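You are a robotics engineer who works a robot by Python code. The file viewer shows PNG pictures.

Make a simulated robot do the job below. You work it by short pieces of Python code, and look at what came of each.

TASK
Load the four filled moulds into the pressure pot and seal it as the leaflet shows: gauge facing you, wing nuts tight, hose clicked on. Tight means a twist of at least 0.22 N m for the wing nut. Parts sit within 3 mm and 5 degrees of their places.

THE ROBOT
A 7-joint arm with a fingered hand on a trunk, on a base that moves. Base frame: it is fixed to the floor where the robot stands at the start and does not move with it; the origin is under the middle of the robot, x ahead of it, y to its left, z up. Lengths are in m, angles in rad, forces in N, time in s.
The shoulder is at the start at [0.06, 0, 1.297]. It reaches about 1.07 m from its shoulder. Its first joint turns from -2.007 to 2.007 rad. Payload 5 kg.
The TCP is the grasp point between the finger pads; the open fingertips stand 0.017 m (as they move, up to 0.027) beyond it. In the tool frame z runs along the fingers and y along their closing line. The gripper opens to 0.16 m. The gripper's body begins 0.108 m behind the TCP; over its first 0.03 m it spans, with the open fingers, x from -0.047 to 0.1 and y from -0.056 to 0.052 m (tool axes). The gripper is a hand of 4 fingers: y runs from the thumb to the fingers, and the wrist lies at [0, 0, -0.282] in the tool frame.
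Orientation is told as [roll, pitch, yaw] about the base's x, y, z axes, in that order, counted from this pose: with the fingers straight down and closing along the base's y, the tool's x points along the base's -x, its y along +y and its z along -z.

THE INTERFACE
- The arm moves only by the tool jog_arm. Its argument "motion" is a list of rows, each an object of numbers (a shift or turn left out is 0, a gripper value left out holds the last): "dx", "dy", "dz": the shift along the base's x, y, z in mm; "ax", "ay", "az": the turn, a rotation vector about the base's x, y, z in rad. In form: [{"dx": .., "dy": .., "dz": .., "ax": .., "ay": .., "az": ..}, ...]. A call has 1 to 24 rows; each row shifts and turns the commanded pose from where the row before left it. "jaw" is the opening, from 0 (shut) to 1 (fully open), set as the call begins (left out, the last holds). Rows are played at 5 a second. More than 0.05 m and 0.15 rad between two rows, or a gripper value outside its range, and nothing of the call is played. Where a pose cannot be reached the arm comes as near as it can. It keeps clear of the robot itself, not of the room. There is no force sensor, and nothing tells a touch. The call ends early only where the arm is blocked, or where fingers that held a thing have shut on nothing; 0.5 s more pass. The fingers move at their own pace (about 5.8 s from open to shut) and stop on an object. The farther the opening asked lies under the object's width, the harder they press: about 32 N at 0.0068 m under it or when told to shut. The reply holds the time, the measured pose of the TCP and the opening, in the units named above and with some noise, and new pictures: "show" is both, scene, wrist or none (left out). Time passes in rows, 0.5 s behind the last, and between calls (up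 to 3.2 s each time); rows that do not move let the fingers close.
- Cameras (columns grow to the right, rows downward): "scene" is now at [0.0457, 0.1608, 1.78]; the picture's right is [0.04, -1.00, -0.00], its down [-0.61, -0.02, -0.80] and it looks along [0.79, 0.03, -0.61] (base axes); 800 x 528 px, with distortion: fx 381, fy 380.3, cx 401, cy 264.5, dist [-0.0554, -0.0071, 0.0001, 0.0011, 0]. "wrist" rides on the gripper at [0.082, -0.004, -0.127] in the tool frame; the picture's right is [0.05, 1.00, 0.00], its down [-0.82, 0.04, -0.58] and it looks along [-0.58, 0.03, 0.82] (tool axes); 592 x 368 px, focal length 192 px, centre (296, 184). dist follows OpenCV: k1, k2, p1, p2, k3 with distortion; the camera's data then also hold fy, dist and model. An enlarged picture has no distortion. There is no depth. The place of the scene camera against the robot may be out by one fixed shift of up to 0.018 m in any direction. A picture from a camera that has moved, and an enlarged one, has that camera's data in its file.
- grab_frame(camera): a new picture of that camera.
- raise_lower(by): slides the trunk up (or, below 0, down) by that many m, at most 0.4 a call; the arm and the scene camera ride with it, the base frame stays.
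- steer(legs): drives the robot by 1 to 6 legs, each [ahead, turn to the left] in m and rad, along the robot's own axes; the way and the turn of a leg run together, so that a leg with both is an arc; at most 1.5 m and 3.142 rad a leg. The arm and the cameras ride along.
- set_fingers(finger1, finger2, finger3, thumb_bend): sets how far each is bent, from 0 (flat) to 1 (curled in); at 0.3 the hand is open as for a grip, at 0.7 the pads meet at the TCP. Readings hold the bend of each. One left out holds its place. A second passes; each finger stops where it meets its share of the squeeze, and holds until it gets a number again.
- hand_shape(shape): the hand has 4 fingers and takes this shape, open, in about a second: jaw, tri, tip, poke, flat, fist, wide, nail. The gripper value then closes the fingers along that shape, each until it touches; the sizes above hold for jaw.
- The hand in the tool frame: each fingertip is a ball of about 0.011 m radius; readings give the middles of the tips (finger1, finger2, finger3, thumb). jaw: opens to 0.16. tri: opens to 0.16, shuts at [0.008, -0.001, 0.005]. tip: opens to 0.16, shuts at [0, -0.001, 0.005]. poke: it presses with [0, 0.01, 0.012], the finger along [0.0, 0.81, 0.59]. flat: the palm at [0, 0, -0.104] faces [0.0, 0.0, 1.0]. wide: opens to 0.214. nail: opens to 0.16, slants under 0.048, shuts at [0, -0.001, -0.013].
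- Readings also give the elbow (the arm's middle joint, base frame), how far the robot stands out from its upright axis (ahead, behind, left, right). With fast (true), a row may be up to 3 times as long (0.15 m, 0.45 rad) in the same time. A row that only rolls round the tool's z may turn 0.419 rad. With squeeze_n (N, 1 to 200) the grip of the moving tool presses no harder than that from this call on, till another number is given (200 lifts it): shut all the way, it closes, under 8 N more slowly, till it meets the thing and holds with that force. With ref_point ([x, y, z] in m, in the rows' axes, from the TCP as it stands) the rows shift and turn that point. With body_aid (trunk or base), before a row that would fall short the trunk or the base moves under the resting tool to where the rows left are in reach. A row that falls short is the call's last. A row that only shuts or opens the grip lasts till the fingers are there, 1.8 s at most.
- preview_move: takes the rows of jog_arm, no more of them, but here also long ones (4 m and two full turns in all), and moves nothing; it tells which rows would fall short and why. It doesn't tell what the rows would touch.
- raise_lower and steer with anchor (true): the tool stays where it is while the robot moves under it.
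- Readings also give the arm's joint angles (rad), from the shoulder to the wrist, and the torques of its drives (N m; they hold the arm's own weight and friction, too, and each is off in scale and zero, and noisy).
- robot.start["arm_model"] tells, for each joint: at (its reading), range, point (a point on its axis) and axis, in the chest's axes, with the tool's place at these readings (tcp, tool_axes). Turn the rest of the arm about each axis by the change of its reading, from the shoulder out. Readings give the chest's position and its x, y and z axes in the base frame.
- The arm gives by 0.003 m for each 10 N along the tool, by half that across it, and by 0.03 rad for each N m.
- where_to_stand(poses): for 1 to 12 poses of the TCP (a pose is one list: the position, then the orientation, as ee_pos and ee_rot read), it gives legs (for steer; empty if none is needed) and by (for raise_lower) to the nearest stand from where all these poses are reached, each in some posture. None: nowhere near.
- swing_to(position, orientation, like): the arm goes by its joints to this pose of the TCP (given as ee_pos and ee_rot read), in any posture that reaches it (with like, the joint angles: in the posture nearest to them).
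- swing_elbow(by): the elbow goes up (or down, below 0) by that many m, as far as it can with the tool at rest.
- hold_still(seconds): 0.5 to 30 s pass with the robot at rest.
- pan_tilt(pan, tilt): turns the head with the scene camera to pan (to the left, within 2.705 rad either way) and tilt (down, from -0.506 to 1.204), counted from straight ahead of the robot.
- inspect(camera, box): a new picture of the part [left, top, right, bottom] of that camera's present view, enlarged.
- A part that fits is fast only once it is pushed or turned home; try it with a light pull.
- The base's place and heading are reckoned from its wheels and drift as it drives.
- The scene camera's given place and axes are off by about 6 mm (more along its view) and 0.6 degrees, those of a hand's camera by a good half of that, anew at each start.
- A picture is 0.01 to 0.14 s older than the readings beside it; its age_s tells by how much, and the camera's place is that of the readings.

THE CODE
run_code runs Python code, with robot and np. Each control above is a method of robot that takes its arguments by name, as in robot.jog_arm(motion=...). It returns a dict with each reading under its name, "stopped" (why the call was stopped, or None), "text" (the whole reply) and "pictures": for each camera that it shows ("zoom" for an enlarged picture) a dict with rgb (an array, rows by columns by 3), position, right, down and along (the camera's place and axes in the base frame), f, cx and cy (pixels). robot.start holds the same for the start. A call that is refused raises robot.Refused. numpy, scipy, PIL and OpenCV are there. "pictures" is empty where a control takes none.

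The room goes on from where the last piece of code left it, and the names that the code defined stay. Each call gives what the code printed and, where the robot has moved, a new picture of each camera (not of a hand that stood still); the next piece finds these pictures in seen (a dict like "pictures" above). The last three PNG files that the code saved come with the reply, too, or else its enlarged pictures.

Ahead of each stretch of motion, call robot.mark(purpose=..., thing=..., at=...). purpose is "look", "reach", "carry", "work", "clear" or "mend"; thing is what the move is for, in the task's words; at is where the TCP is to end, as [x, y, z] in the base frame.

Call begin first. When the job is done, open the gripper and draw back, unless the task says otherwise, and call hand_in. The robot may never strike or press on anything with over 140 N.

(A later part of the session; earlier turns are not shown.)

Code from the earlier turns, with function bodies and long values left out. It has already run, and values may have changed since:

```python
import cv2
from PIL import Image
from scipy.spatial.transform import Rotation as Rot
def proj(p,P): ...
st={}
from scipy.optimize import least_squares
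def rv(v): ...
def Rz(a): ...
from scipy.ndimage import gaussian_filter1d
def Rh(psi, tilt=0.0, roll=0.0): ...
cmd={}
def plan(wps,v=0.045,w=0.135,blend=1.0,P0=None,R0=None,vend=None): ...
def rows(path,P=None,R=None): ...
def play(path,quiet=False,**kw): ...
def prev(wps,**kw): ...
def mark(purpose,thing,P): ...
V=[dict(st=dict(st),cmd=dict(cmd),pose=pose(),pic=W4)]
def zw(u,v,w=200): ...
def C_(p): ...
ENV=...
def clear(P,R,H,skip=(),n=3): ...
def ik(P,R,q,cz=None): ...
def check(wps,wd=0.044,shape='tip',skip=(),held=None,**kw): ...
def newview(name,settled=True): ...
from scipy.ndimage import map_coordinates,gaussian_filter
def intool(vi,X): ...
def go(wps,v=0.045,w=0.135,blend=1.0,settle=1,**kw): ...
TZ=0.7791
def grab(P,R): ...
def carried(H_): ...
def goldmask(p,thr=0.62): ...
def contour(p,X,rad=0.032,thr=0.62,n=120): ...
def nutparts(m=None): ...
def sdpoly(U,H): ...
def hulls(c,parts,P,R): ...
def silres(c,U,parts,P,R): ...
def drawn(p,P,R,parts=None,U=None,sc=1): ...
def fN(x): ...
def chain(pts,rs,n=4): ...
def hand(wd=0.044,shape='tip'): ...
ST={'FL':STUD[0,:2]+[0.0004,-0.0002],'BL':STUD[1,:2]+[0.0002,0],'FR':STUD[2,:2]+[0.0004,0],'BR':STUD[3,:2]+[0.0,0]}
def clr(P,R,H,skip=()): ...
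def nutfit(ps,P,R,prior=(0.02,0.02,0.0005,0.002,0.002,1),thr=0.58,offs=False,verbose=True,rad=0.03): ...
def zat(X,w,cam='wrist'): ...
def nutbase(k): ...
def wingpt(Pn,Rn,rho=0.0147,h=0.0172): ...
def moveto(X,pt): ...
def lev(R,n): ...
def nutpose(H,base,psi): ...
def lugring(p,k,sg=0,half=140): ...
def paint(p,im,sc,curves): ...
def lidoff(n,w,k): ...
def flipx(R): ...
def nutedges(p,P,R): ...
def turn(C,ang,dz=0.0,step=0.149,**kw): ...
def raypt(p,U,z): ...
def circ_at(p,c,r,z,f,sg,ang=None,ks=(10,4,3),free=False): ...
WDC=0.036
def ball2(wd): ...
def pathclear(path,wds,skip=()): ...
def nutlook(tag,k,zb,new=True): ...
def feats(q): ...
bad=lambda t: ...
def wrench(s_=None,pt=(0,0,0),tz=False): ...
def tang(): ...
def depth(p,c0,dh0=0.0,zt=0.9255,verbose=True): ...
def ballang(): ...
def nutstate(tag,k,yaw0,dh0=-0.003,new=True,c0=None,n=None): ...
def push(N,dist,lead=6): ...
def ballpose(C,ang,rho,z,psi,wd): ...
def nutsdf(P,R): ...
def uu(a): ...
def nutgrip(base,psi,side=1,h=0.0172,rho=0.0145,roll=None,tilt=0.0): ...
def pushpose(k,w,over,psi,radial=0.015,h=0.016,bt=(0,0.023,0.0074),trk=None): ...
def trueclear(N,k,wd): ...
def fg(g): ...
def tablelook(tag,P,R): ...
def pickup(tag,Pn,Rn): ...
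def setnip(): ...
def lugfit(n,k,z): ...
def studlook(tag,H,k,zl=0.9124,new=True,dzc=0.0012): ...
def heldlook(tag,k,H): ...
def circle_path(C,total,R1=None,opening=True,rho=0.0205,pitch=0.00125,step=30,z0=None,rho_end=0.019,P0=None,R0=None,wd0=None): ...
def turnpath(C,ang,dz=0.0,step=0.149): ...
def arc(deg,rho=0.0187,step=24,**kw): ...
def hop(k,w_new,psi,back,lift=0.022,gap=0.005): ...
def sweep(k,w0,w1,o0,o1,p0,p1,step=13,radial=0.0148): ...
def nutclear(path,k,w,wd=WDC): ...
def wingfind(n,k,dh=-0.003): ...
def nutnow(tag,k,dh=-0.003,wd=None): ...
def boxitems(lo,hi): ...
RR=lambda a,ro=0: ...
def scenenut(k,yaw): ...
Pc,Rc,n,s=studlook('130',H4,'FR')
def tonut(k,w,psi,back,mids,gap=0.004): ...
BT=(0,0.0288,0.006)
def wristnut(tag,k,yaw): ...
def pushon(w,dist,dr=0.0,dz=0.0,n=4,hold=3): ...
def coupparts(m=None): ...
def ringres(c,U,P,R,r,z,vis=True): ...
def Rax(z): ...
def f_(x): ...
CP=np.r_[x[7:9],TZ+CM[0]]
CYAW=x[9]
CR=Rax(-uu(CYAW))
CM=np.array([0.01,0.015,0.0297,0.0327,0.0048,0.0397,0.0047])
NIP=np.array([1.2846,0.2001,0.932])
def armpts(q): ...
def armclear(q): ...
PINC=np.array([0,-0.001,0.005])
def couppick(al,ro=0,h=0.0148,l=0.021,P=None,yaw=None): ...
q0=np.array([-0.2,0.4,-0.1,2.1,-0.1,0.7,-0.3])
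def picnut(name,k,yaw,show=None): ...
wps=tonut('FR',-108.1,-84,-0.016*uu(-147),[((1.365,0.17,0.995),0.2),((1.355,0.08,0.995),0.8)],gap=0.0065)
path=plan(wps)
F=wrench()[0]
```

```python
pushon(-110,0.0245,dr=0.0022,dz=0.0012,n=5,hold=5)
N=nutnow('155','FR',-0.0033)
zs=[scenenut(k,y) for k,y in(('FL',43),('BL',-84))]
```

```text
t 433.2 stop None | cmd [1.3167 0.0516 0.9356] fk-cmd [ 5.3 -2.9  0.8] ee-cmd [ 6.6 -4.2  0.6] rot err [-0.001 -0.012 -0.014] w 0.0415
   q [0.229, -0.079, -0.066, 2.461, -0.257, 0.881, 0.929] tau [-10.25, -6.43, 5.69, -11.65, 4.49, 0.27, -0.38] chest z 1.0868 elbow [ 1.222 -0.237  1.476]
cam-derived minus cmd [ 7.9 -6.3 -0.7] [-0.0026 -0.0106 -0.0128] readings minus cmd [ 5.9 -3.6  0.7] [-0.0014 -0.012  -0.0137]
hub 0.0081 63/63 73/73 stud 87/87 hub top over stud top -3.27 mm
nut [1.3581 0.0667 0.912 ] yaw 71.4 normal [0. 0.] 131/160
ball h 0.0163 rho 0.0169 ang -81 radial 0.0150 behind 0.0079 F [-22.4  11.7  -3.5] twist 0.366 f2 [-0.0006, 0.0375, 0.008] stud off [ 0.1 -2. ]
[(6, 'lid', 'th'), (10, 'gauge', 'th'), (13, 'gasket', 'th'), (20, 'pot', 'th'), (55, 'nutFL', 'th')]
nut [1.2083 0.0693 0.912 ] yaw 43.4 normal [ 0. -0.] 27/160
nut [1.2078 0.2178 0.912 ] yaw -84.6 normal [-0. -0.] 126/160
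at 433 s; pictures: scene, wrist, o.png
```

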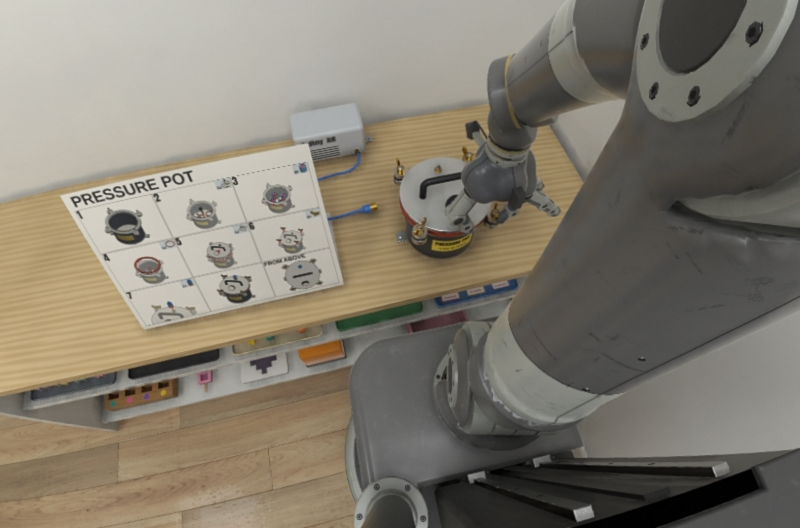

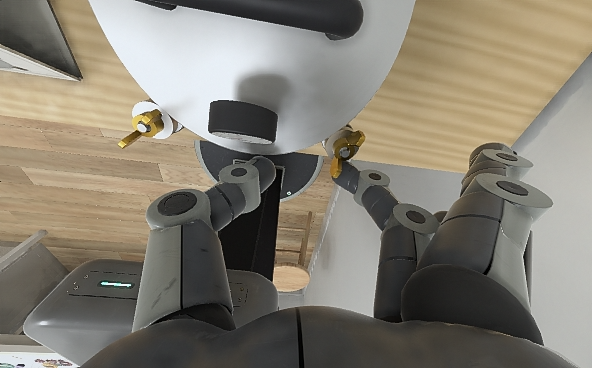

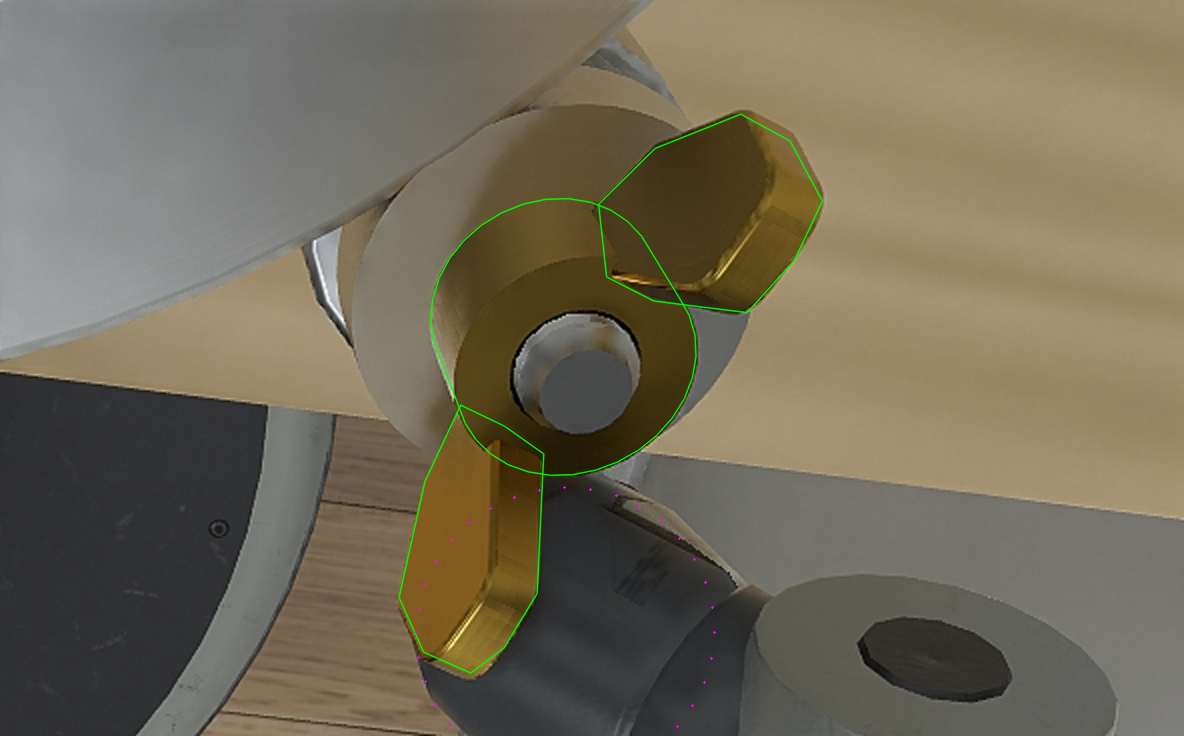

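```python
for al in(-8,-4,0):
    P,R=couppick(al); q,e=ik(P,R,q0); print(al,q.round(2),clear(P,R,hand(0.036,'tip'),('coupler',),5),armclear(q))
CP2=np.array([1.305,0.332,TZ+0.01])
for yw in(5,15):
  for al,ro in((0,0),(30,0),(35,-2),(40,-3)):
    P,R=couppick(al,ro,P=CP2,yaw=yw); q,e=ik(P,R,q0); print(yw,al,q.round(2),clear(P,R,hand(0.032,'tip'),('coupler',),4),clear(P,R,hand(0.02,'droop'),('coupler',),1),armclear(q),'f1 h',(P+R@[0.03,0.124,-0.015])[2].round(4)-TZ)
```

```text
-8 [-0.19  0.56 -0.07  2.03  0.16  0.67 -0.46] [(-3, 'lid', 'palm'), (2, 'nutBL', 'palm'), (3, 'table', 'th'), (6, 'gasket', 'palm'), (6, 'stBL', 'palm')] ([(80, 'leaflet'), (93, 'nutBL')], array([ 1.18, -0.  ,  1.39]))
-4 [-0.25  0.56 -0.09  2.03  0.05  0.65 -0.32] [(3, 'table', 'th'), (5, 'lid', 'palm'), (10, 'nutBL', 'palm'), (13, 'gasket', 'palm'), (14, 'stBL', 'palm')] ([(62, 'leaflet'), (100, 'nutBL')], array([ 1.17, -0.01,  1.39]))
0 [-0.3   0.56 -0.1   2.03 -0.07  0.65 -0.17] [(3, 'table', 'th'), (14, 'lid', 'palm'), (18, 'nutBL', 'palm'), (21, 'gasket', 'palm'), (22, 'stBL', 'palm')] ([(44, 'leaflet'), (109, 'nutBL')], array([ 1.16, -0.01,  1.39]))
5 0 [-0.    0.73 -0.11  1.69 -0.12  0.85 -0.51] [(3, 'table', 'th'), (31, 'pot', 'th'), (36, 'gasket', 'th'), (38, 'lid', 'th')] [(2, 'table', 'f1')] ([(133, 'nutBR'), (134, 'wallB')], array([1.23, 0.04, 1.35])) f1 h 0.03479999999999994
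5 30 [-0.31  0.79 -0.18  1.73 -0.83  0.88  0.28] [(2, 'table', 'f1'), (31, 'nutBL', 'palm'), (31, 'pot', 'th'), (38, 'lid', 'palm')] [(-13, 'table', 'f1')] ([(69, 'leaflet'), (96, 'nutBL')], array([1.14, 0.05, 1.33])) f1 h 0.017100000000000004
5 35 [-0.37  0.8  -0.2   1.75 -0.95  0.89  0.43] [(1, 'table', 'th'), (27, 'nutBL', 'palm'), (30, 'pot', 'th'), (32, 'lid', 'palm')] [(-12, 'table', 'f1')] ([(45, 'leaflet'), (92, 'nutBL')], array([1.13, 0.05, 1.33])) f1 h 0.018299999999999983
5 40 [-0.41  0.83 -0.21  1.75 -1.05  0.94  0.54] [(1, 'table', 'th'), (25, 'nutBL', 'palm'), (30, 'pot', 'th'), (31, 'lid', 'palm')] [(-12, 'table', 'f1')] ([(23, 'leaflet'), (93, 'nutBL')], array([1.11, 0.05, 1.32])) f1 h 0.01739999999999997
15 0 [ 0.    0.72 -0.1   1.7  -0.12  0.84 -0.67] [(3, 'table', 'th'), (30, 'pot', 'th'), (32, 'lid', 'palm'), (34, 'gasket', 'th')] [(2, 'table', 'f1')] ([(131, 'nutBR'), (135, 'nutBL')], array([1.24, 0.04, 1.35])) f1 h 0.03479999999999994
15 30 [-0.32  0.74 -0.19  1.83 -0.89  0.74  0.27] [(2, 'table', 'f1'), (14, 'nutBL', 'palm'), (16, 'lid', 'palm'), (23, 'pot', 'th')] [(-13, 'table', 'f1')] ([(62, 'leaflet'), (81, 'nutBL')], array([1.14, 0.04, 1.35])) f1 h 0.017100000000000004
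15 35 [-0.38  0.75 -0.21  1.86 -1.04  0.74  0.47] [(1, 'table', 'th'), (10, 'nutBL', 'palm'), (14, 'lid', 'palm'), (21, 'pot', 'th')] [(-12, 'table', 'f1')] ([(38, 'leaflet'), (75, 'nutBL')], array([1.13, 0.04, 1.34])) f1 h 0.018299999999999983
15 40 [-0.43  0.78 -0.22  1.87 -1.17  0.79  0.61] [(1, 'table', 'th'), (9, 'nutBL', 'palm'), (10, 'lid', 'palm'), (20, 'pot', 'th')] [(-12, 'table', 'f1')] ([(15, 'leaflet'), (74, 'nutBL')], array([1.11, 0.04, 1.34])) f1 h 0.01739999999999997
at 433 s; pictures: none, as the robot has not moved
```

```python
Pg,Rg=couppick(1); P1=cmd['P']-0.028*uu(-200)
wpsA=[(P1+[0,0,0.001],None,0.008),(P1+[0,0,0.03],None,0.02)]
wpsB=[(np.array([1.325,0.085,1.005]),RR(-72)),(np.array([1.235,0.22,1.01]),RR(-45)),(np.array([1.155,0.262,0.965]),RR(-22)),(Pg+[0.003,0.018,0.085],Rh(np.radians(-3),np.radians(1),0)),(Pg+[0,0.001,0.03],Rg,0.025)]
check(wpsA+wpsB,0.044,'tip',skip=('nutFR','stFR'),w=0.146)
check(wpsB,0.04,'tip',P0=wpsA[-1][0],R0=cmd['R'],w=0.146)
```

```text
20 rows; clearance [(6, 'lid', 'f2', 0), (8, 'gauge', 'th', 0), (14, 'gasket', 'th', 0), (17, 'coupler', 'th', 19), (21, 'pot', 'th', 0), (26, 'leaflet', 'cam', 16)]
   q end [-0.23  0.5  -0.01  2.02 -0.21  0.72 -0.08  0.  ] min [-0.23 -0.12 -0.07  1.88 -0.32  0.72 -0.08  0.  ] max [ 0.3   0.5  -0.01  2.46 -0.21  1.19  0.9   0.  ]
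20 rows: every row is in reach
15 rows; clearance [(16, 'coupler', 'th', 14), (22, 'gauge', 'th', 1), (26, 'leaflet', 'cam', 11), (26, 'nutFR', 'f2', 0), (29, 'handle', 'f2', 3), (29, 'nutBL', 'palm', 14)]
   q end [-0.23  0.5  -0.01  2.02 -0.21  0.72 -0.08  0.  ] min [-0.23 -0.13 -0.07  1.88 -0.32  0.72 -0.08  0.  ] max [ 0.28  0.5  -0.01  2.4  -0.21  1.19  0.77  0.  ]
at 433 s; pictures: scene, wrist
```

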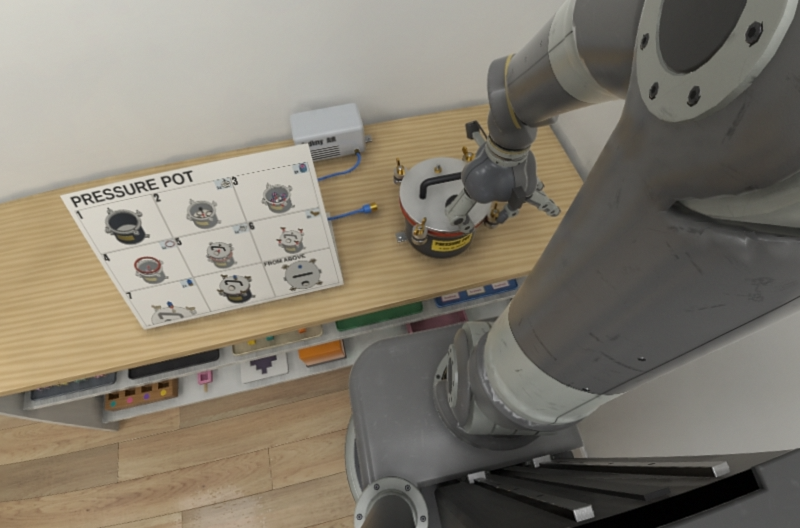

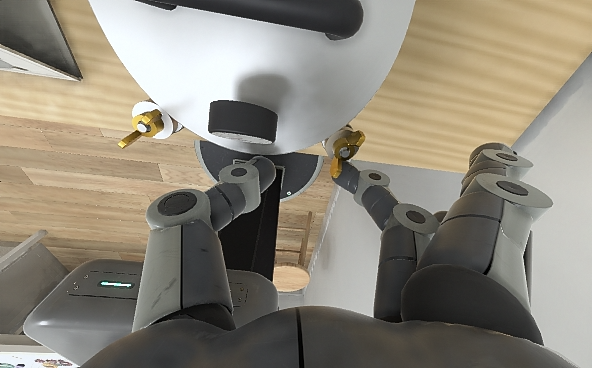

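```python
def coupfit(ps,P,R,prior=(0.02,0.02,0.0006,0.01,0.01,1),thr=0.55,offs=None,save=True,gold=True):
    P=np.array(P,float); parts=coupparts(); ob=[]; offs=offs or [np.zeros(3)]*len(ps)
    for p in ps:
        im=cv2.GaussianBlur(p['rgb'],(0,0),0.8).astype(float); bl=((im[...,2]-im[...,0])/(im.max(2)+10)>0.3); go_=goldmask(p,thr)>0
        m=cv2.morphologyEx((bl|go_).astype(np.uint8),cv2.MORPH_CLOSE,np.ones((7,7),np.uint8))
        cs,_=cv2.findContours(m,cv2.RETR_EXTERNAL,cv2.CHAIN_APPROX_NONE); U=np.vstack([k[:,0] for k in cs if len(k)>40]).astype(float)
        U=U[(U.min(1)>1)&(U[:,0]<m.shape[1]-2)&(U[:,1]<m.shape[0]-2)]
        k5=np.ones((5,5),np.uint8); b=np.argwhere((cv2.dilate(bl.astype(np.uint8),k5)>0)&(cv2.dilate(go_.astype(np.uint8),k5)>0))[:,::-1].astype(float)
        ob.append((C_(p),U,b))
    x=np.zeros(6)
    for fs,gate in((1.5,7),(0.5,2.5),(0.2,1.2)):
        o2=[]
        for (c,U,b),of in zip(ob,offs):
            Pp,Rr=P+x[:3]+of,rv(x[3:])@R; U=U[abs(silres(c,U,parts,Pp,Rr))<gate]; U=U[np.linspace(0,len(U)-1,min(140,len(U))).astype(int)]
            if len(b): b=b[np.linspace(0,len(b)-1,min(60,len(b))).astype(int)]; b=b[ringres(c,b,Pp,Rr,CM[0],CM[1])<gate]
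            o2.append((c,U,b,of))
        def f_(x): return np.concatenate([np.r_[silres(c,U,parts,P+x[:3]+of,rv(x[3:])@R),0.6*ringres(c,b,P+x[:3]+of,rv(x[3:])@R,CM[0],CM[1]) if len(b) else []] for c,U,b,of in o2])
        x=least_squares(lambda x:np.r_[np.sign(r_:=f_(x))*fs*np.sqrt(np.log1p((r_/fs)**2)),x/np.array(prior)*0.3],x,x_scale=[1e-3]*3+[0.05]*3,max_nfev=30).x
    r_=f_(x); P=P+x[:3]; R=rv(x[3:])@R
    print('coupler face',P.round(4),'axis',R[:,2].round(3),'heading %.1f'%np.degrees(np.arctan2(-R[1,2],-R[0,2])),'%d/%d'%((abs(r_)<0.3).sum(),len(r_)))
    if save:
        for i,(p,o) in enumerate(zip(ps,o2)): Image.fromarray(drawn(p,P+o[3],R,parts,np.vstack([o[1],o[2]]),sc=2 if p['cam']=='wrist' else 1)).save('o%s.png'%('' if i==0 else i+1))
    return P,R
pa=plan(wpsA[:1],blend=0.3)
mark('clear','wing nut',wpsA[1][0]); play(pa+[pa[-1]],quiet=True,jaw=0.042/0.16); F=wrench()[0]; print(len(pa),F.round(1),st['fingertips'][1]); assert np.linalg.norm(F[:2])<4
path=plan(wpsA[1:]+wpsB,w=0.146)
mark('reach','hose',Pg); play(path,jaw=0.034/0.16)
newview('156'); n=zat(CP-0.02*uu(CYAW),130); Pc,Rc=coupfit([n],CP,CR)
print(st['fingertips'],intool(len(V)-1,Pc+0.021*Rc[:,2]).round(4))
zs=[scenenut(k,y) for k,y in(('FL',43),('BL',-84))]
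```

```text
5 [ 8.4  6.9 -6.7] [-0.0008, 0.0121, 0.0003]
Traceback (most recent call last):
  File "code277", line 25, in <module>
    mark('clear','wing nut',wpsA[1][0]); play(pa+[pa[-1]],quiet=True,jaw=0.042/0.16); F=wrench()[0]; print(len(pa),F.round(1),st['fingertips'][1]); assert np.linalg.norm(F[:2])<4
                                                                                                                                                           ^^^^^^^^^^^^^^^^^^^^^^^
AssertionError
at 435 s; pictures: scene, wrist
```

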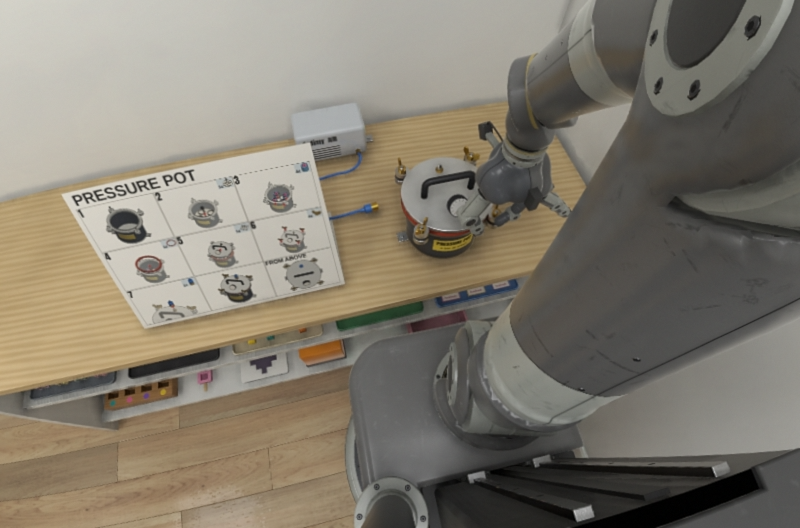

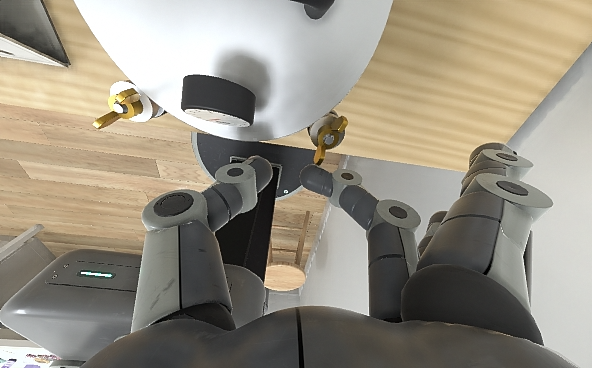

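```python
N=nutnow('156','FR',-0.0033); print(st['fingertips'],st['bend'],st['gripper_width'])
zs=[scenenut(k,y) for k,y in(('FL',43),('BL',-84))]
```

```text
cam-derived minus cmd [-2.2 -3.7  2.2] [ 0.0022 -0.0023  0.0062] readings minus cmd [-4.2 -2.6  1.3] [-0.0019  0.0006  0.0028]
hub 0.0081 68/68 72/72 stud 74/74 hub top over stud top -3.42 mm
nut [1.3589 0.067  0.912 ] yaw 71.6 normal [-0.  0.] 114/160
ball h 0.0259 rho 0.0284 ang -105 radial 0.0284 behind 0.0018 F [ 8.4  6.9 -6.5] twist -0.129 f2 [-0.0008, 0.0121, 0.0003] stud off [ 0.9 -1.6]
[(12, 'lid', 'f2'), (20, 'gasket', 'th'), (23, 'gauge', 'th'), (26, 'pot', 'th'), (73, 'nutFL', 'th')]
[[0.0303, 0.1254, -0.0155], [-0.0008, 0.0121, 0.0003], [-0.0301, 0.1251, -0.0153], [-0.0003, -0.0332, 0.0043]] [0.02, 0.71, 0.02, 0.59] 0.0356
nut [1.2112 0.0695 0.912 ] yaw 43.3 normal [ 0. -0.] 30/160
nut [1.2109 0.2181 0.912 ] yaw -84.6 normal [-0. -0.] 128/160
at 435 s; pictures: o.png
```

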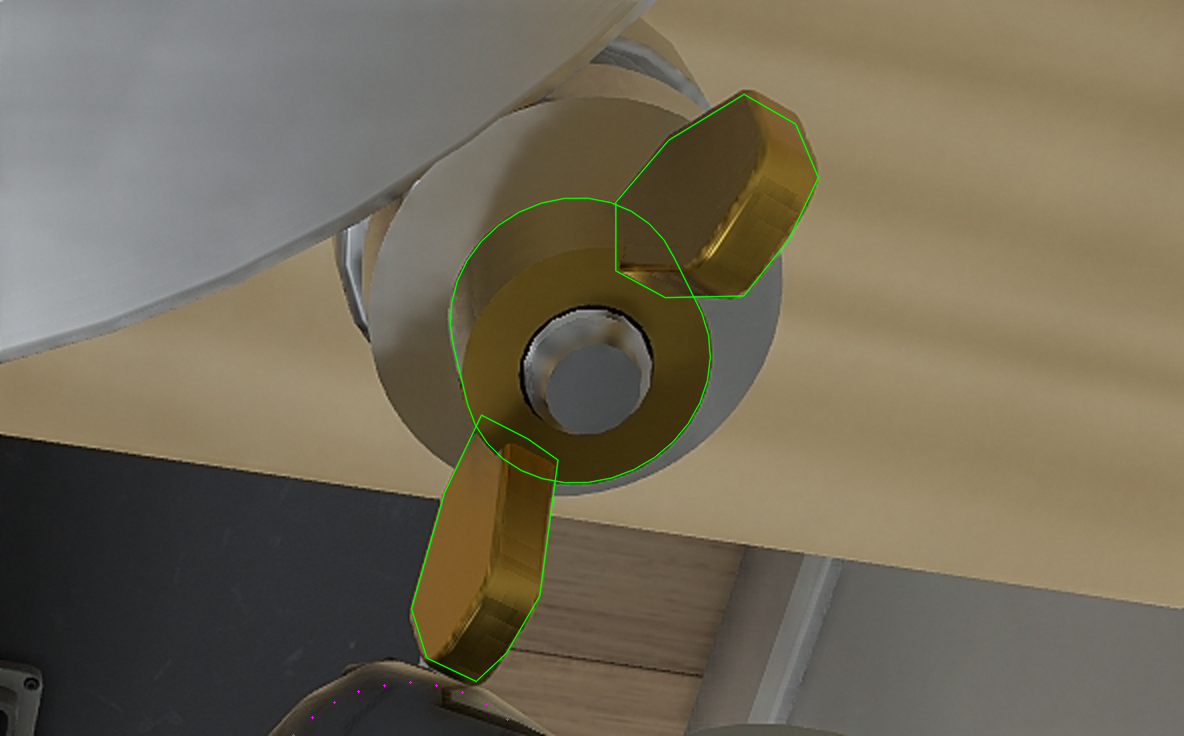

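```python
P1=cmd['P'].copy()
p0=[(P1+[-0.004,-0.007,0.011],cmd['R'])]
path=p0+plan([(P1+[-0.004,-0.007,0.04],None,0.025)]+wpsB,w=0.146,P0=p0[0][0],R0=cmd['R'])
mark('clear','wing nut',path[2][0]); play(path[:3],quiet=True); print(wrench()[0].round(1),st['fingertips'][1])
wristnut('157','FR',72)
mark('reach','hose',Pg); play(path[3:],jaw=0.034/0.16)
newview('158'); n=zat(CP-0.02*uu(CYAW),130); Pc,Rc=coupfit([n],CP,CR)
print(st['fingertips'],intool(len(V)-1,Pc+0.021*Rc[:,2]).round(4))
zs=[scenenut(k,y) for k,y in(('FL',43),('BL',-84))]
```

```text
[ 0.5 -0.6  0.8] [-0.0001, 0.0321, 0.0063]
cam-derived minus cmd [-0.6 -2.8  1.2] [-0.0009 -0.0009  0.0053] readings minus cmd [-1.2 -1.2  1.6] [-0.0022  0.0001  0.0037]
nut [1.3577 0.0665 0.9121] yaw 72.5 normal [-0. -0.] 107/160
t 439.3 stop None | cmd [1.134  0.2322 0.8289] fk-cmd [-1.1 -1.8 -1.9] ee-cmd [-1.  -1.4 -1. ] rot err [-0.001 -0.006  0.004] w 0.0332
   q [-0.014, 0.517, 0.253, 2.023, -0.438, 0.737, 0.103] tau [-1.65, -18.61, -0.32, -9.72, -0.16, -0.22, 0.2] chest z 1.0878 elbow [ 1.212 -0.017  1.403]
cam-derived minus cmd [-0.8 -0.9 -0. ] [ 0.     -0.0034  0.0053] readings minus cmd [-1.  -1.6 -1.4] [-0.0011 -0.0056  0.0039]
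coupler face [1.1568 0.232  0.787 ] axis [-0.996 -0.088 -0.011] heading 5.0 157/200
[[0.0303, 0.1254, -0.0155], [-0.0001, 0.0269, 0.0058], [-0.0294, 0.1247, -0.0144], [0.0002, -0.0287, 0.0033]] [-0.0019 -0.0009  0.0412]
nut [1.2103 0.0688 0.912 ] yaw 43.5 normal [ 0. -0.] 29/160
nut [1.2099 0.2179 0.912 ] yaw -84.5 normal [-0. -0.] 121/160
at 439 s; pictures: scene, wrist, o.png
```

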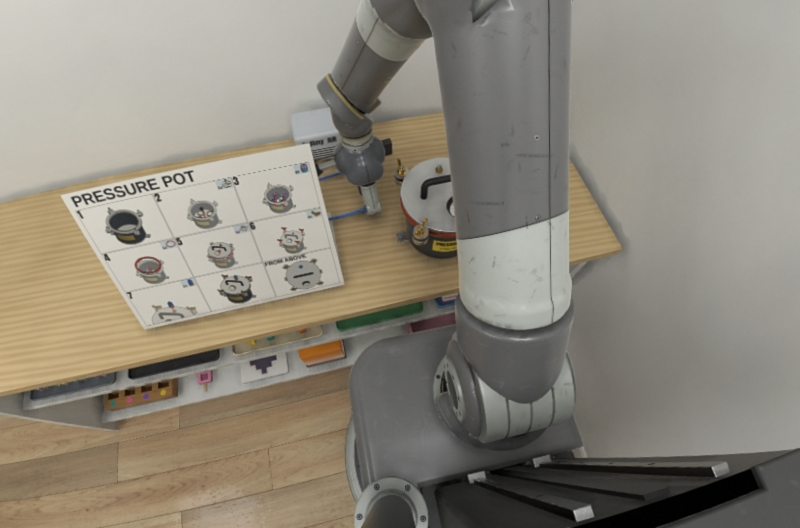

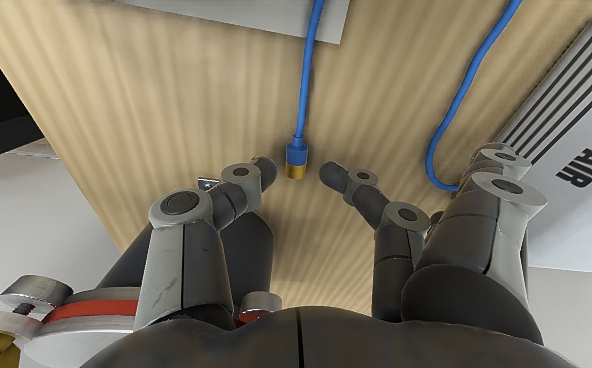

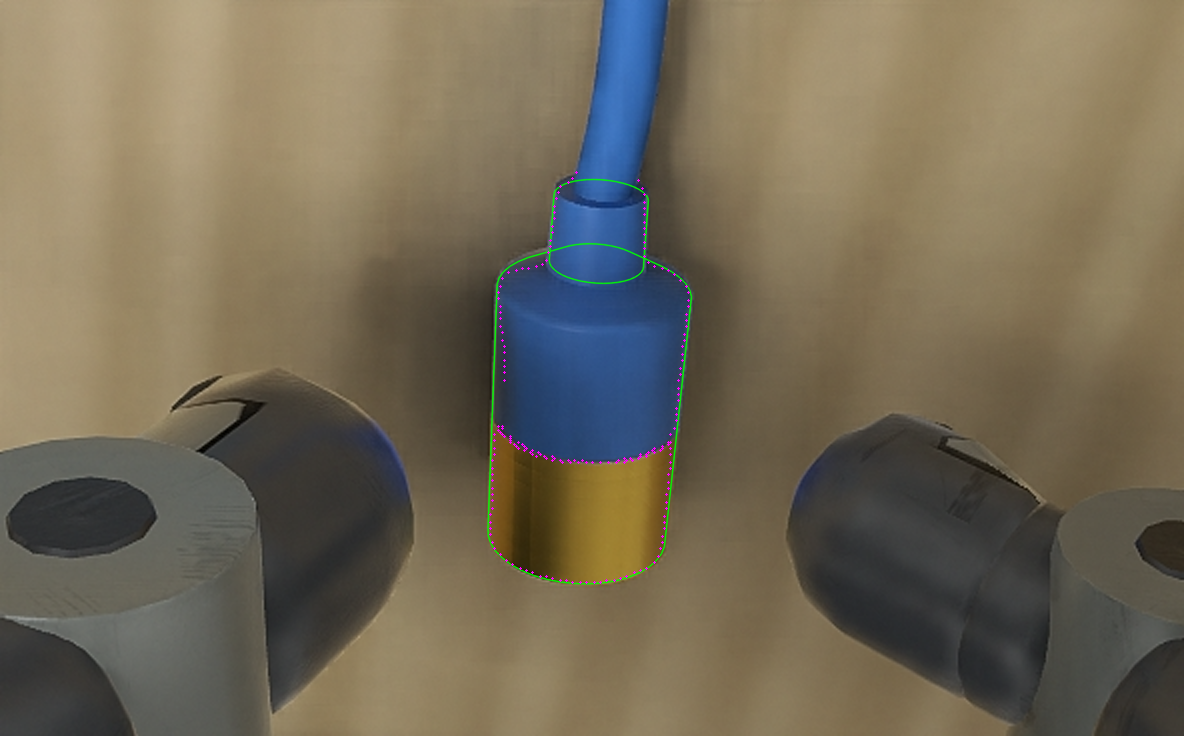

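```python
def silpts(c,parts,P,R,n=130):
    Hs=hulls(c,parts,P,R); U=[];Nn=[]
    for j,H in enumerate(Hs):
        B=np.roll(H,-1,0); L=np.linalg.norm(B-H,axis=1); s=np.r_[0,np.cumsum(L)]; t=np.arange(0,s[-1],max(2.0,sum(np.linalg.norm(np.roll(h,-1,0)-h,axis=1).sum() for h in Hs)/n)); i=np.searchsorted(s,t,'right')-1
        e=(B-H)[i]/L[i,None]; u=H[i]+e*(t-s[i])[:,None]; nn=np.c_[e[:,1],-e[:,0]]; nn*=np.sign(((u-H.mean(0))*nn).sum(1))[:,None]
        ok=np.all([sdpoly(u,h)>1 for k,h in enumerate(Hs) if k!=j],0) if len(Hs)>1 else np.ones(len(u),bool); U.append(u[ok]); Nn.append(nn[ok])
    return np.vstack(U),np.vstack(Nn)
def snap(p,U,Nn,k,inside=None,thr=4):
    I=cv2.GaussianBlur(p['rgb'].astype(np.float32),(0,0),0.7); ss=np.arange(-k,k+.01,.25); out=[]
    for u,nn in zip(U,Nn):
        L=u+ss[:,None]*nn; Li=(u-(k+3)*nn).round().astype(int)
        if min(L.min(),Li.min())<1 or max(L[:,0].max(),Li[0])>I.shape[1]-2 or max(L[:,1].max(),Li[1])>I.shape[0]-2: continue
        if inside is not None and not inside[Li[1],Li[0]]: continue
        g=np.sqrt(sum(np.gradient(gaussian_filter1d(map_coordinates(I[...,ch],[L[:,1],L[:,0]],order=1),2),.25)**2 for ch in range(3))); j=g.argmax()
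        if g[j]>thr and 0<j<len(ss)-1: out.append(L[j])
    return np.array(out).reshape(-1,2)
def visring(c,P,R,r,z,n=40):
    a=np.linspace(0,2*np.pi,n*2,endpoint=False); N_=np.c_[np.cos(a),np.sin(a),0*a]@R.T; X=P+R[:,2]*z+r*N_; v=c['position']-X; ok=(v*N_).sum(1)/np.linalg.norm(v,axis=1)>0.1
    U=proj(c,X[ok]); t=proj(c,X[ok]+1e-4*np.cross(R[:,2],N_[ok]))-U; nn=np.c_[t[:,1],-t[:,0]]; return U,nn/np.linalg.norm(nn,axis=1)[:,None]
def couprefine(ps,P,R,prior=(0.02,0.02,0.001,0.01,0.01,1),P0=None,R0=None,offs=None,ks=(5,3)):
    parts=coupparts(); offs=offs or [np.zeros(3)]*len(ps); P0=P if P0 is None else P0; R0=R if R0 is None else R0
    for k in ks:
        ob=[]
        for p,of in zip(ps,offs):
            c=C_(p); im=cv2.GaussianBlur(p['rgb'],(0,0),0.8).astype(float); m=((im[...,2]-im[...,0])/(im.max(2)+10)>0.25)|(goldmask(p,0.52)>0)
            ob.append((c,snap(p,*silpts(c,parts,P+of,R),k,m),snap(p,*visring(c,P+of,R,CM[0],CM[1]),k,m,10),of))
        def f_(x): return np.concatenate([np.r_[silres(c,U,parts,P+x[:3]+of,rv(x[3:])@R)-0.3*((P-c['position'])@c['along'])/c['f']*1000,ringres(c,b,P+x[:3]+of,rv(x[3:])@R,CM[0],CM[1]) if len(b) else []] for c,U,b,of in ob])
        fs=0.15; x=least_squares(lambda x:np.r_[np.sign(r_:=f_(x))*fs*np.sqrt(np.log1p((r_/fs)**2)),np.r_[P+x[:3]-P0,Rot.from_matrix(rv(x[3:])@R@R0.T).as_rotvec()]/np.array(prior)*0.3],np.zeros(6),x_scale=[1e-3]*3+[0.05]*3,max_nfev=40).x
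        r_=f_(x); P=P+x[:3]; R=rv(x[3:])@R
    print('refined face',P.round(4),'axis',R[:,2].round(3),'heading %.1f'%np.degrees(np.arctan2(-R[1,2],-R[0,2])),'%d/%d'%((abs(r_)<0.2).sum(),len(r_)))
    for i,(p,o) in enumerate(zip(ps,ob)): Image.fromarray(drawn(p,P+o[3],R,parts,np.vstack([o[1],o[2]]),sc=2 if p['cam']=='wrist' else 1)).save('o%s.png'%('' if i==0 else i+1))
    return P,R
Pc,Rc=couprefine([n],Pc,Rc,P0=CP,R0=CR)
Pt=moveto(Pc+0.019*Rc[:,2]+[0,0,0.0045],PINC); print(Pt,Pt[2]-TZ)
```

```text
refined face [1.1552 0.2318 0.7894] axis [-0.996 -0.091 -0.003] heading 5.2 109/124
[1.137  0.2325 0.7998] 0.020745471897411383
at 439 s; pictures: o.png
```

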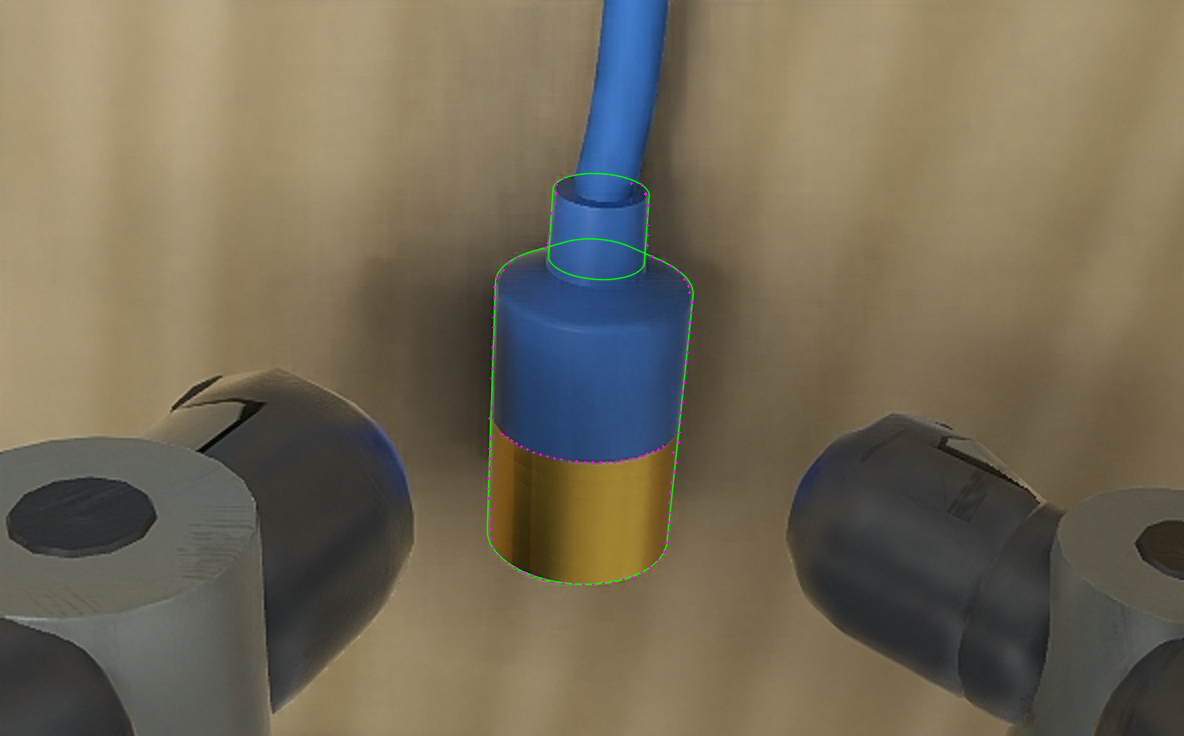

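```python
Pt[2]=0.7982
go([(Pt+[0,0,0.006],None,0.014),(Pt,None,0.005)],settle=0)
newview('159'); n=zw(298,160,130); Pc,Rc=coupfit([n],Pc,Rc,save=False); Pc,Rc=couprefine([n],Pc,Rc,P0=CP,R0=CR)
print(st['fingertips'],intool(len(V)-1,Pc+0.019*Rc[:,2]).round(4),wrench()[0].round(1))
```

```text
t 440.5 stop None | cmd [1.137  0.2325 0.7982] fk-cmd [-1.5 -0.9 -0.1] ee-cmd [-1.8 -0.7 -0.2] rot err [-0.    -0.004  0.003] w 0.0336
   q [-0.028, 0.576, 0.23, 2.023, -0.443, 0.667, 0.14] tau [-1.6, -16.88, -0.58, -8.76, -0.17, -0.16, 0.09] chest z 1.0867 elbow [ 1.209 -0.003  1.392]
cam-derived minus cmd [-0.3 -1.5  0.8] [ 0.     -0.0038  0.0048] readings minus cmd [-1.6 -0.8 -0.2] [-0.0002 -0.0041  0.0028]
coupler face [1.1569 0.2327 0.7865] axis [-0.996 -0.091 -0.012] heading 5.2 149/200
refined face [1.1554 0.2325 0.7883] axis [-0.996 -0.093 -0.004] heading 5.3 116/122
[[0.0303, 0.1254, -0.0155], [-0.0001, 0.0269, 0.0058], [-0.0294, 0.1247, -0.0144], [0.0002, -0.0287, 0.0033]] [-0.0004 -0.0008  0.0101] [-0.1  0.8 -5.9]
at 441 s; pictures: scene, wrist, o.png
```

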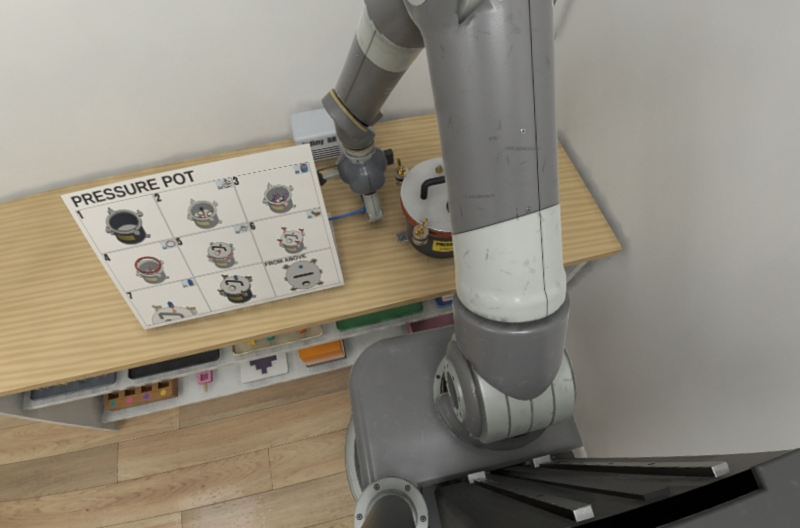

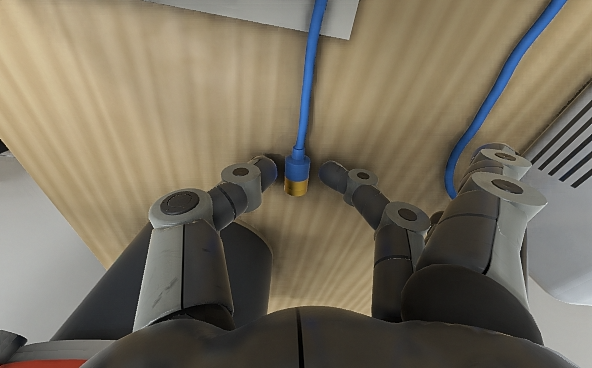

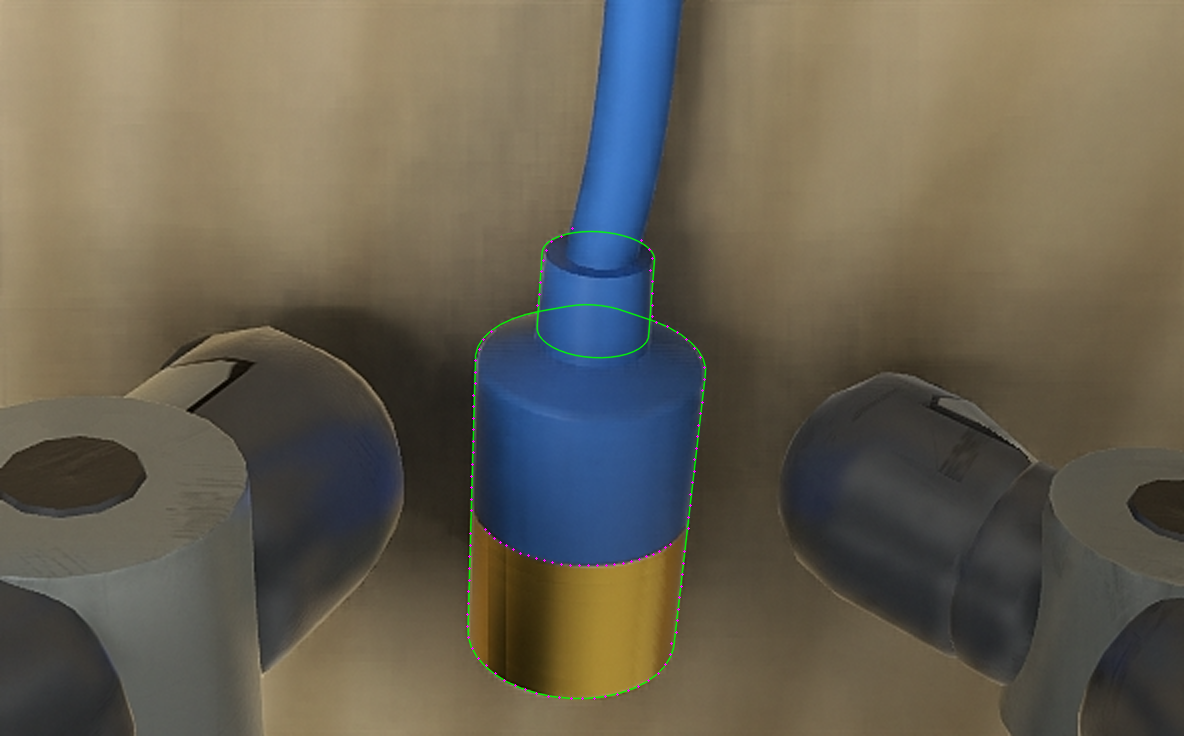

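```python
play([(cmd['P']+[0,0,0.0006],cmd['R'])]*5,jaw=0,squeeze_n=8)
def couplook(tag,Pp,Rp,prior=(0.01,0.01,0.01,0.1,0.1,0.3),u=(298,160),w=130):
    newview(tag); n=zw(*u,w)
    if isinstance(Pp,tuple): Pp,Rp=carried(Pp)
    P,R=coupfit([n],Pp,Rp,prior=prior,save=False); P,R=couprefine([n],P,R,prior=prior,P0=Pp,R0=Rp); H=grab(P,R)
    print(st['fingertips'],st['gripper_width'],'mid in tool',(H[0]+0.019*H[1][:,2]).round(4),'axis',H[1][:,2].round(3),'F',wrench()[0].round(1)); return P,R,H,n
Pc,Rc,HC,n=couplook('160',Pc,Rc)
```

```text
t 443.0 stop None | cmd [1.137  0.2325 0.7988] fk-cmd [-1.5 -2.3  0. ] ee-cmd [ 0.2 -2.2  0.1] rot err [-0.    -0.004  0.004] w 0.0153
   q [-0.026, 0.572, 0.232, 2.028, -0.442, 0.665, 0.138] tau [-1.56, -18.78, 0.61, -9.7, -0.23, -0.05, 0.12] chest z 1.0866 elbow [1.211 0.003 1.391]
cam-derived minus cmd [-0.3 -2.3 -1.2] [-0.0016 -0.0041  0.0048] readings minus cmd [-0.6 -2.2  0.1] [-0.0005 -0.0036  0.0041]
coupler face [1.1583 0.2316 0.7851] axis [-0.996 -0.09  -0.025] heading 5.2 160/200
refined face [1.1556 0.2312 0.7884] axis [-0.996 -0.091 -0.01 ] heading 5.2 86/97
[[0.03, 0.1, 0.0033], [0.0004, 0.0167, 0.0057], [-0.0292, 0.0962, 0.0041], [-0.0001, -0.02, 0.0044]] 0.0153 mid in tool [ 0.     -0.0007  0.0103] axis [ 1.     0.008 -0.011] F [-0.6  0.3 -1. ]
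at 443 s; pictures: scene, wrist, o.png
```

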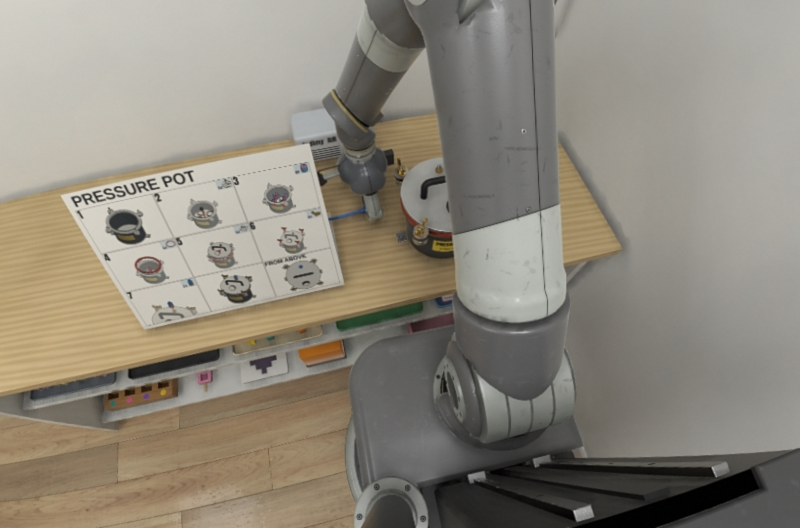

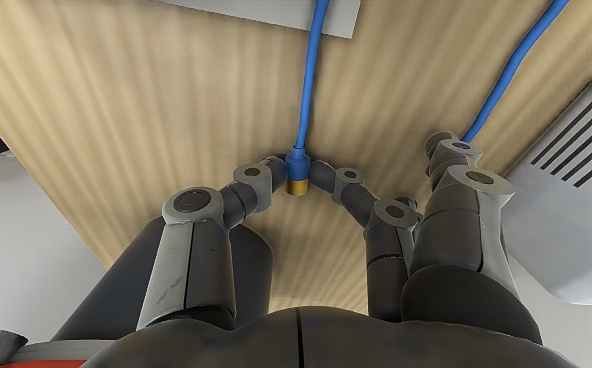

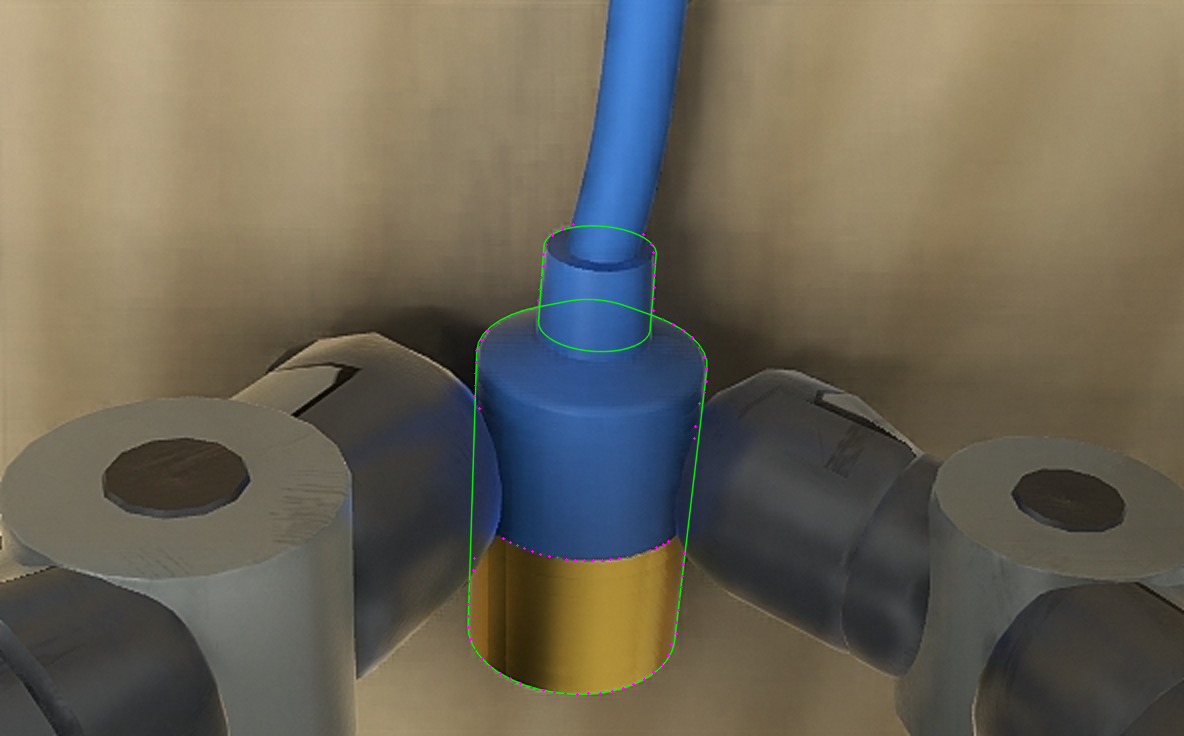

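```python
for be,ph in((60,25),(60,35),(65,25),(70,25),(55,30)):
    R2=Rh(np.radians(ph),np.radians(-be),0); P2=np.r_[NIP[:2],0.9184+0.021]-R2@[0,-0.001,0.01]
    print(be,ph,end=' '); prev([(np.array([1.28,0.33,0.83]),None),(np.array([1.28,0.3,0.99]),Rh(np.radians(15),np.radians(-25),0)),(P2+[0,0,0.04],R2),(P2,R2)])
r=robot.preview_move(motion=rows(plan([(P2,R2)]))); print(r.keys(),r['text'])
```

```text
60 25 16 rows: every row is in reach
60 35 16 rows: every row is in reach
65 25 16 rows: every row is in reach
70 25 17 rows: every row is in reach
55 30 15 rows: every row is in reach
dict_keys(['stopped', 'text', 'every row is in reach', 'fingertips at the last pose, as now bent (base frame)', 'pictures']) every row is in reach
fingertips at the last pose, as now bent (base frame): [[1.526, -0.293, 0.968], [1.533, -0.377, 0.941], [1.56, -0.3, 0.918], [1.531, -0.414, 0.942]]
at 443 s; pictures: scene, wrist
```

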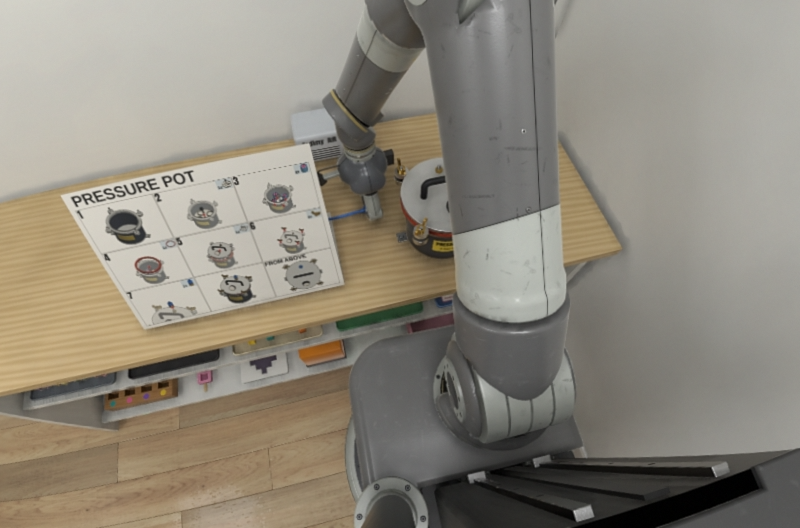

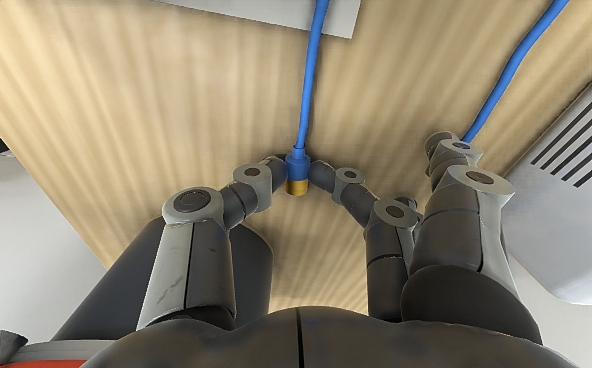

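```python
for be,ph in((89,14),(89,20),(80,20)):
    R2=Rh(np.radians(ph),np.radians(-be),0); P2=np.r_[NIP[:2],0.9184+0.019]-R2@[0,-0.001,0.01]
    print(be,ph,clear(P2,R2,hand(0.016,'droop'),('nipple','rackin'),3),end=' '); prev([(np.array([1.28,0.33,0.83]),None),(np.array([1.28,0.3,0.99]),Rh(np.radians(15),np.radians(-25),0)),(P2+[0,0,0.04],R2),(P2,R2)])
```

```text
89 14 [(5, 'handle', 'th'), (10, 'lid', 'th'), (15, 'nutBR', 'th')] 19 rows: every row is in reach
89 20 [(7, 'nutBR', 'th'), (10, 'lid', 'th'), (12, 'handle', 'th')] 19 rows: every row is in reach
80 20 [(11, 'handle', 'th'), (13, 'lid', 'th'), (13, 'nutBR', 'th')] 18 rows: every row is in reach
at 443 s; pictures: scene, wrist
```

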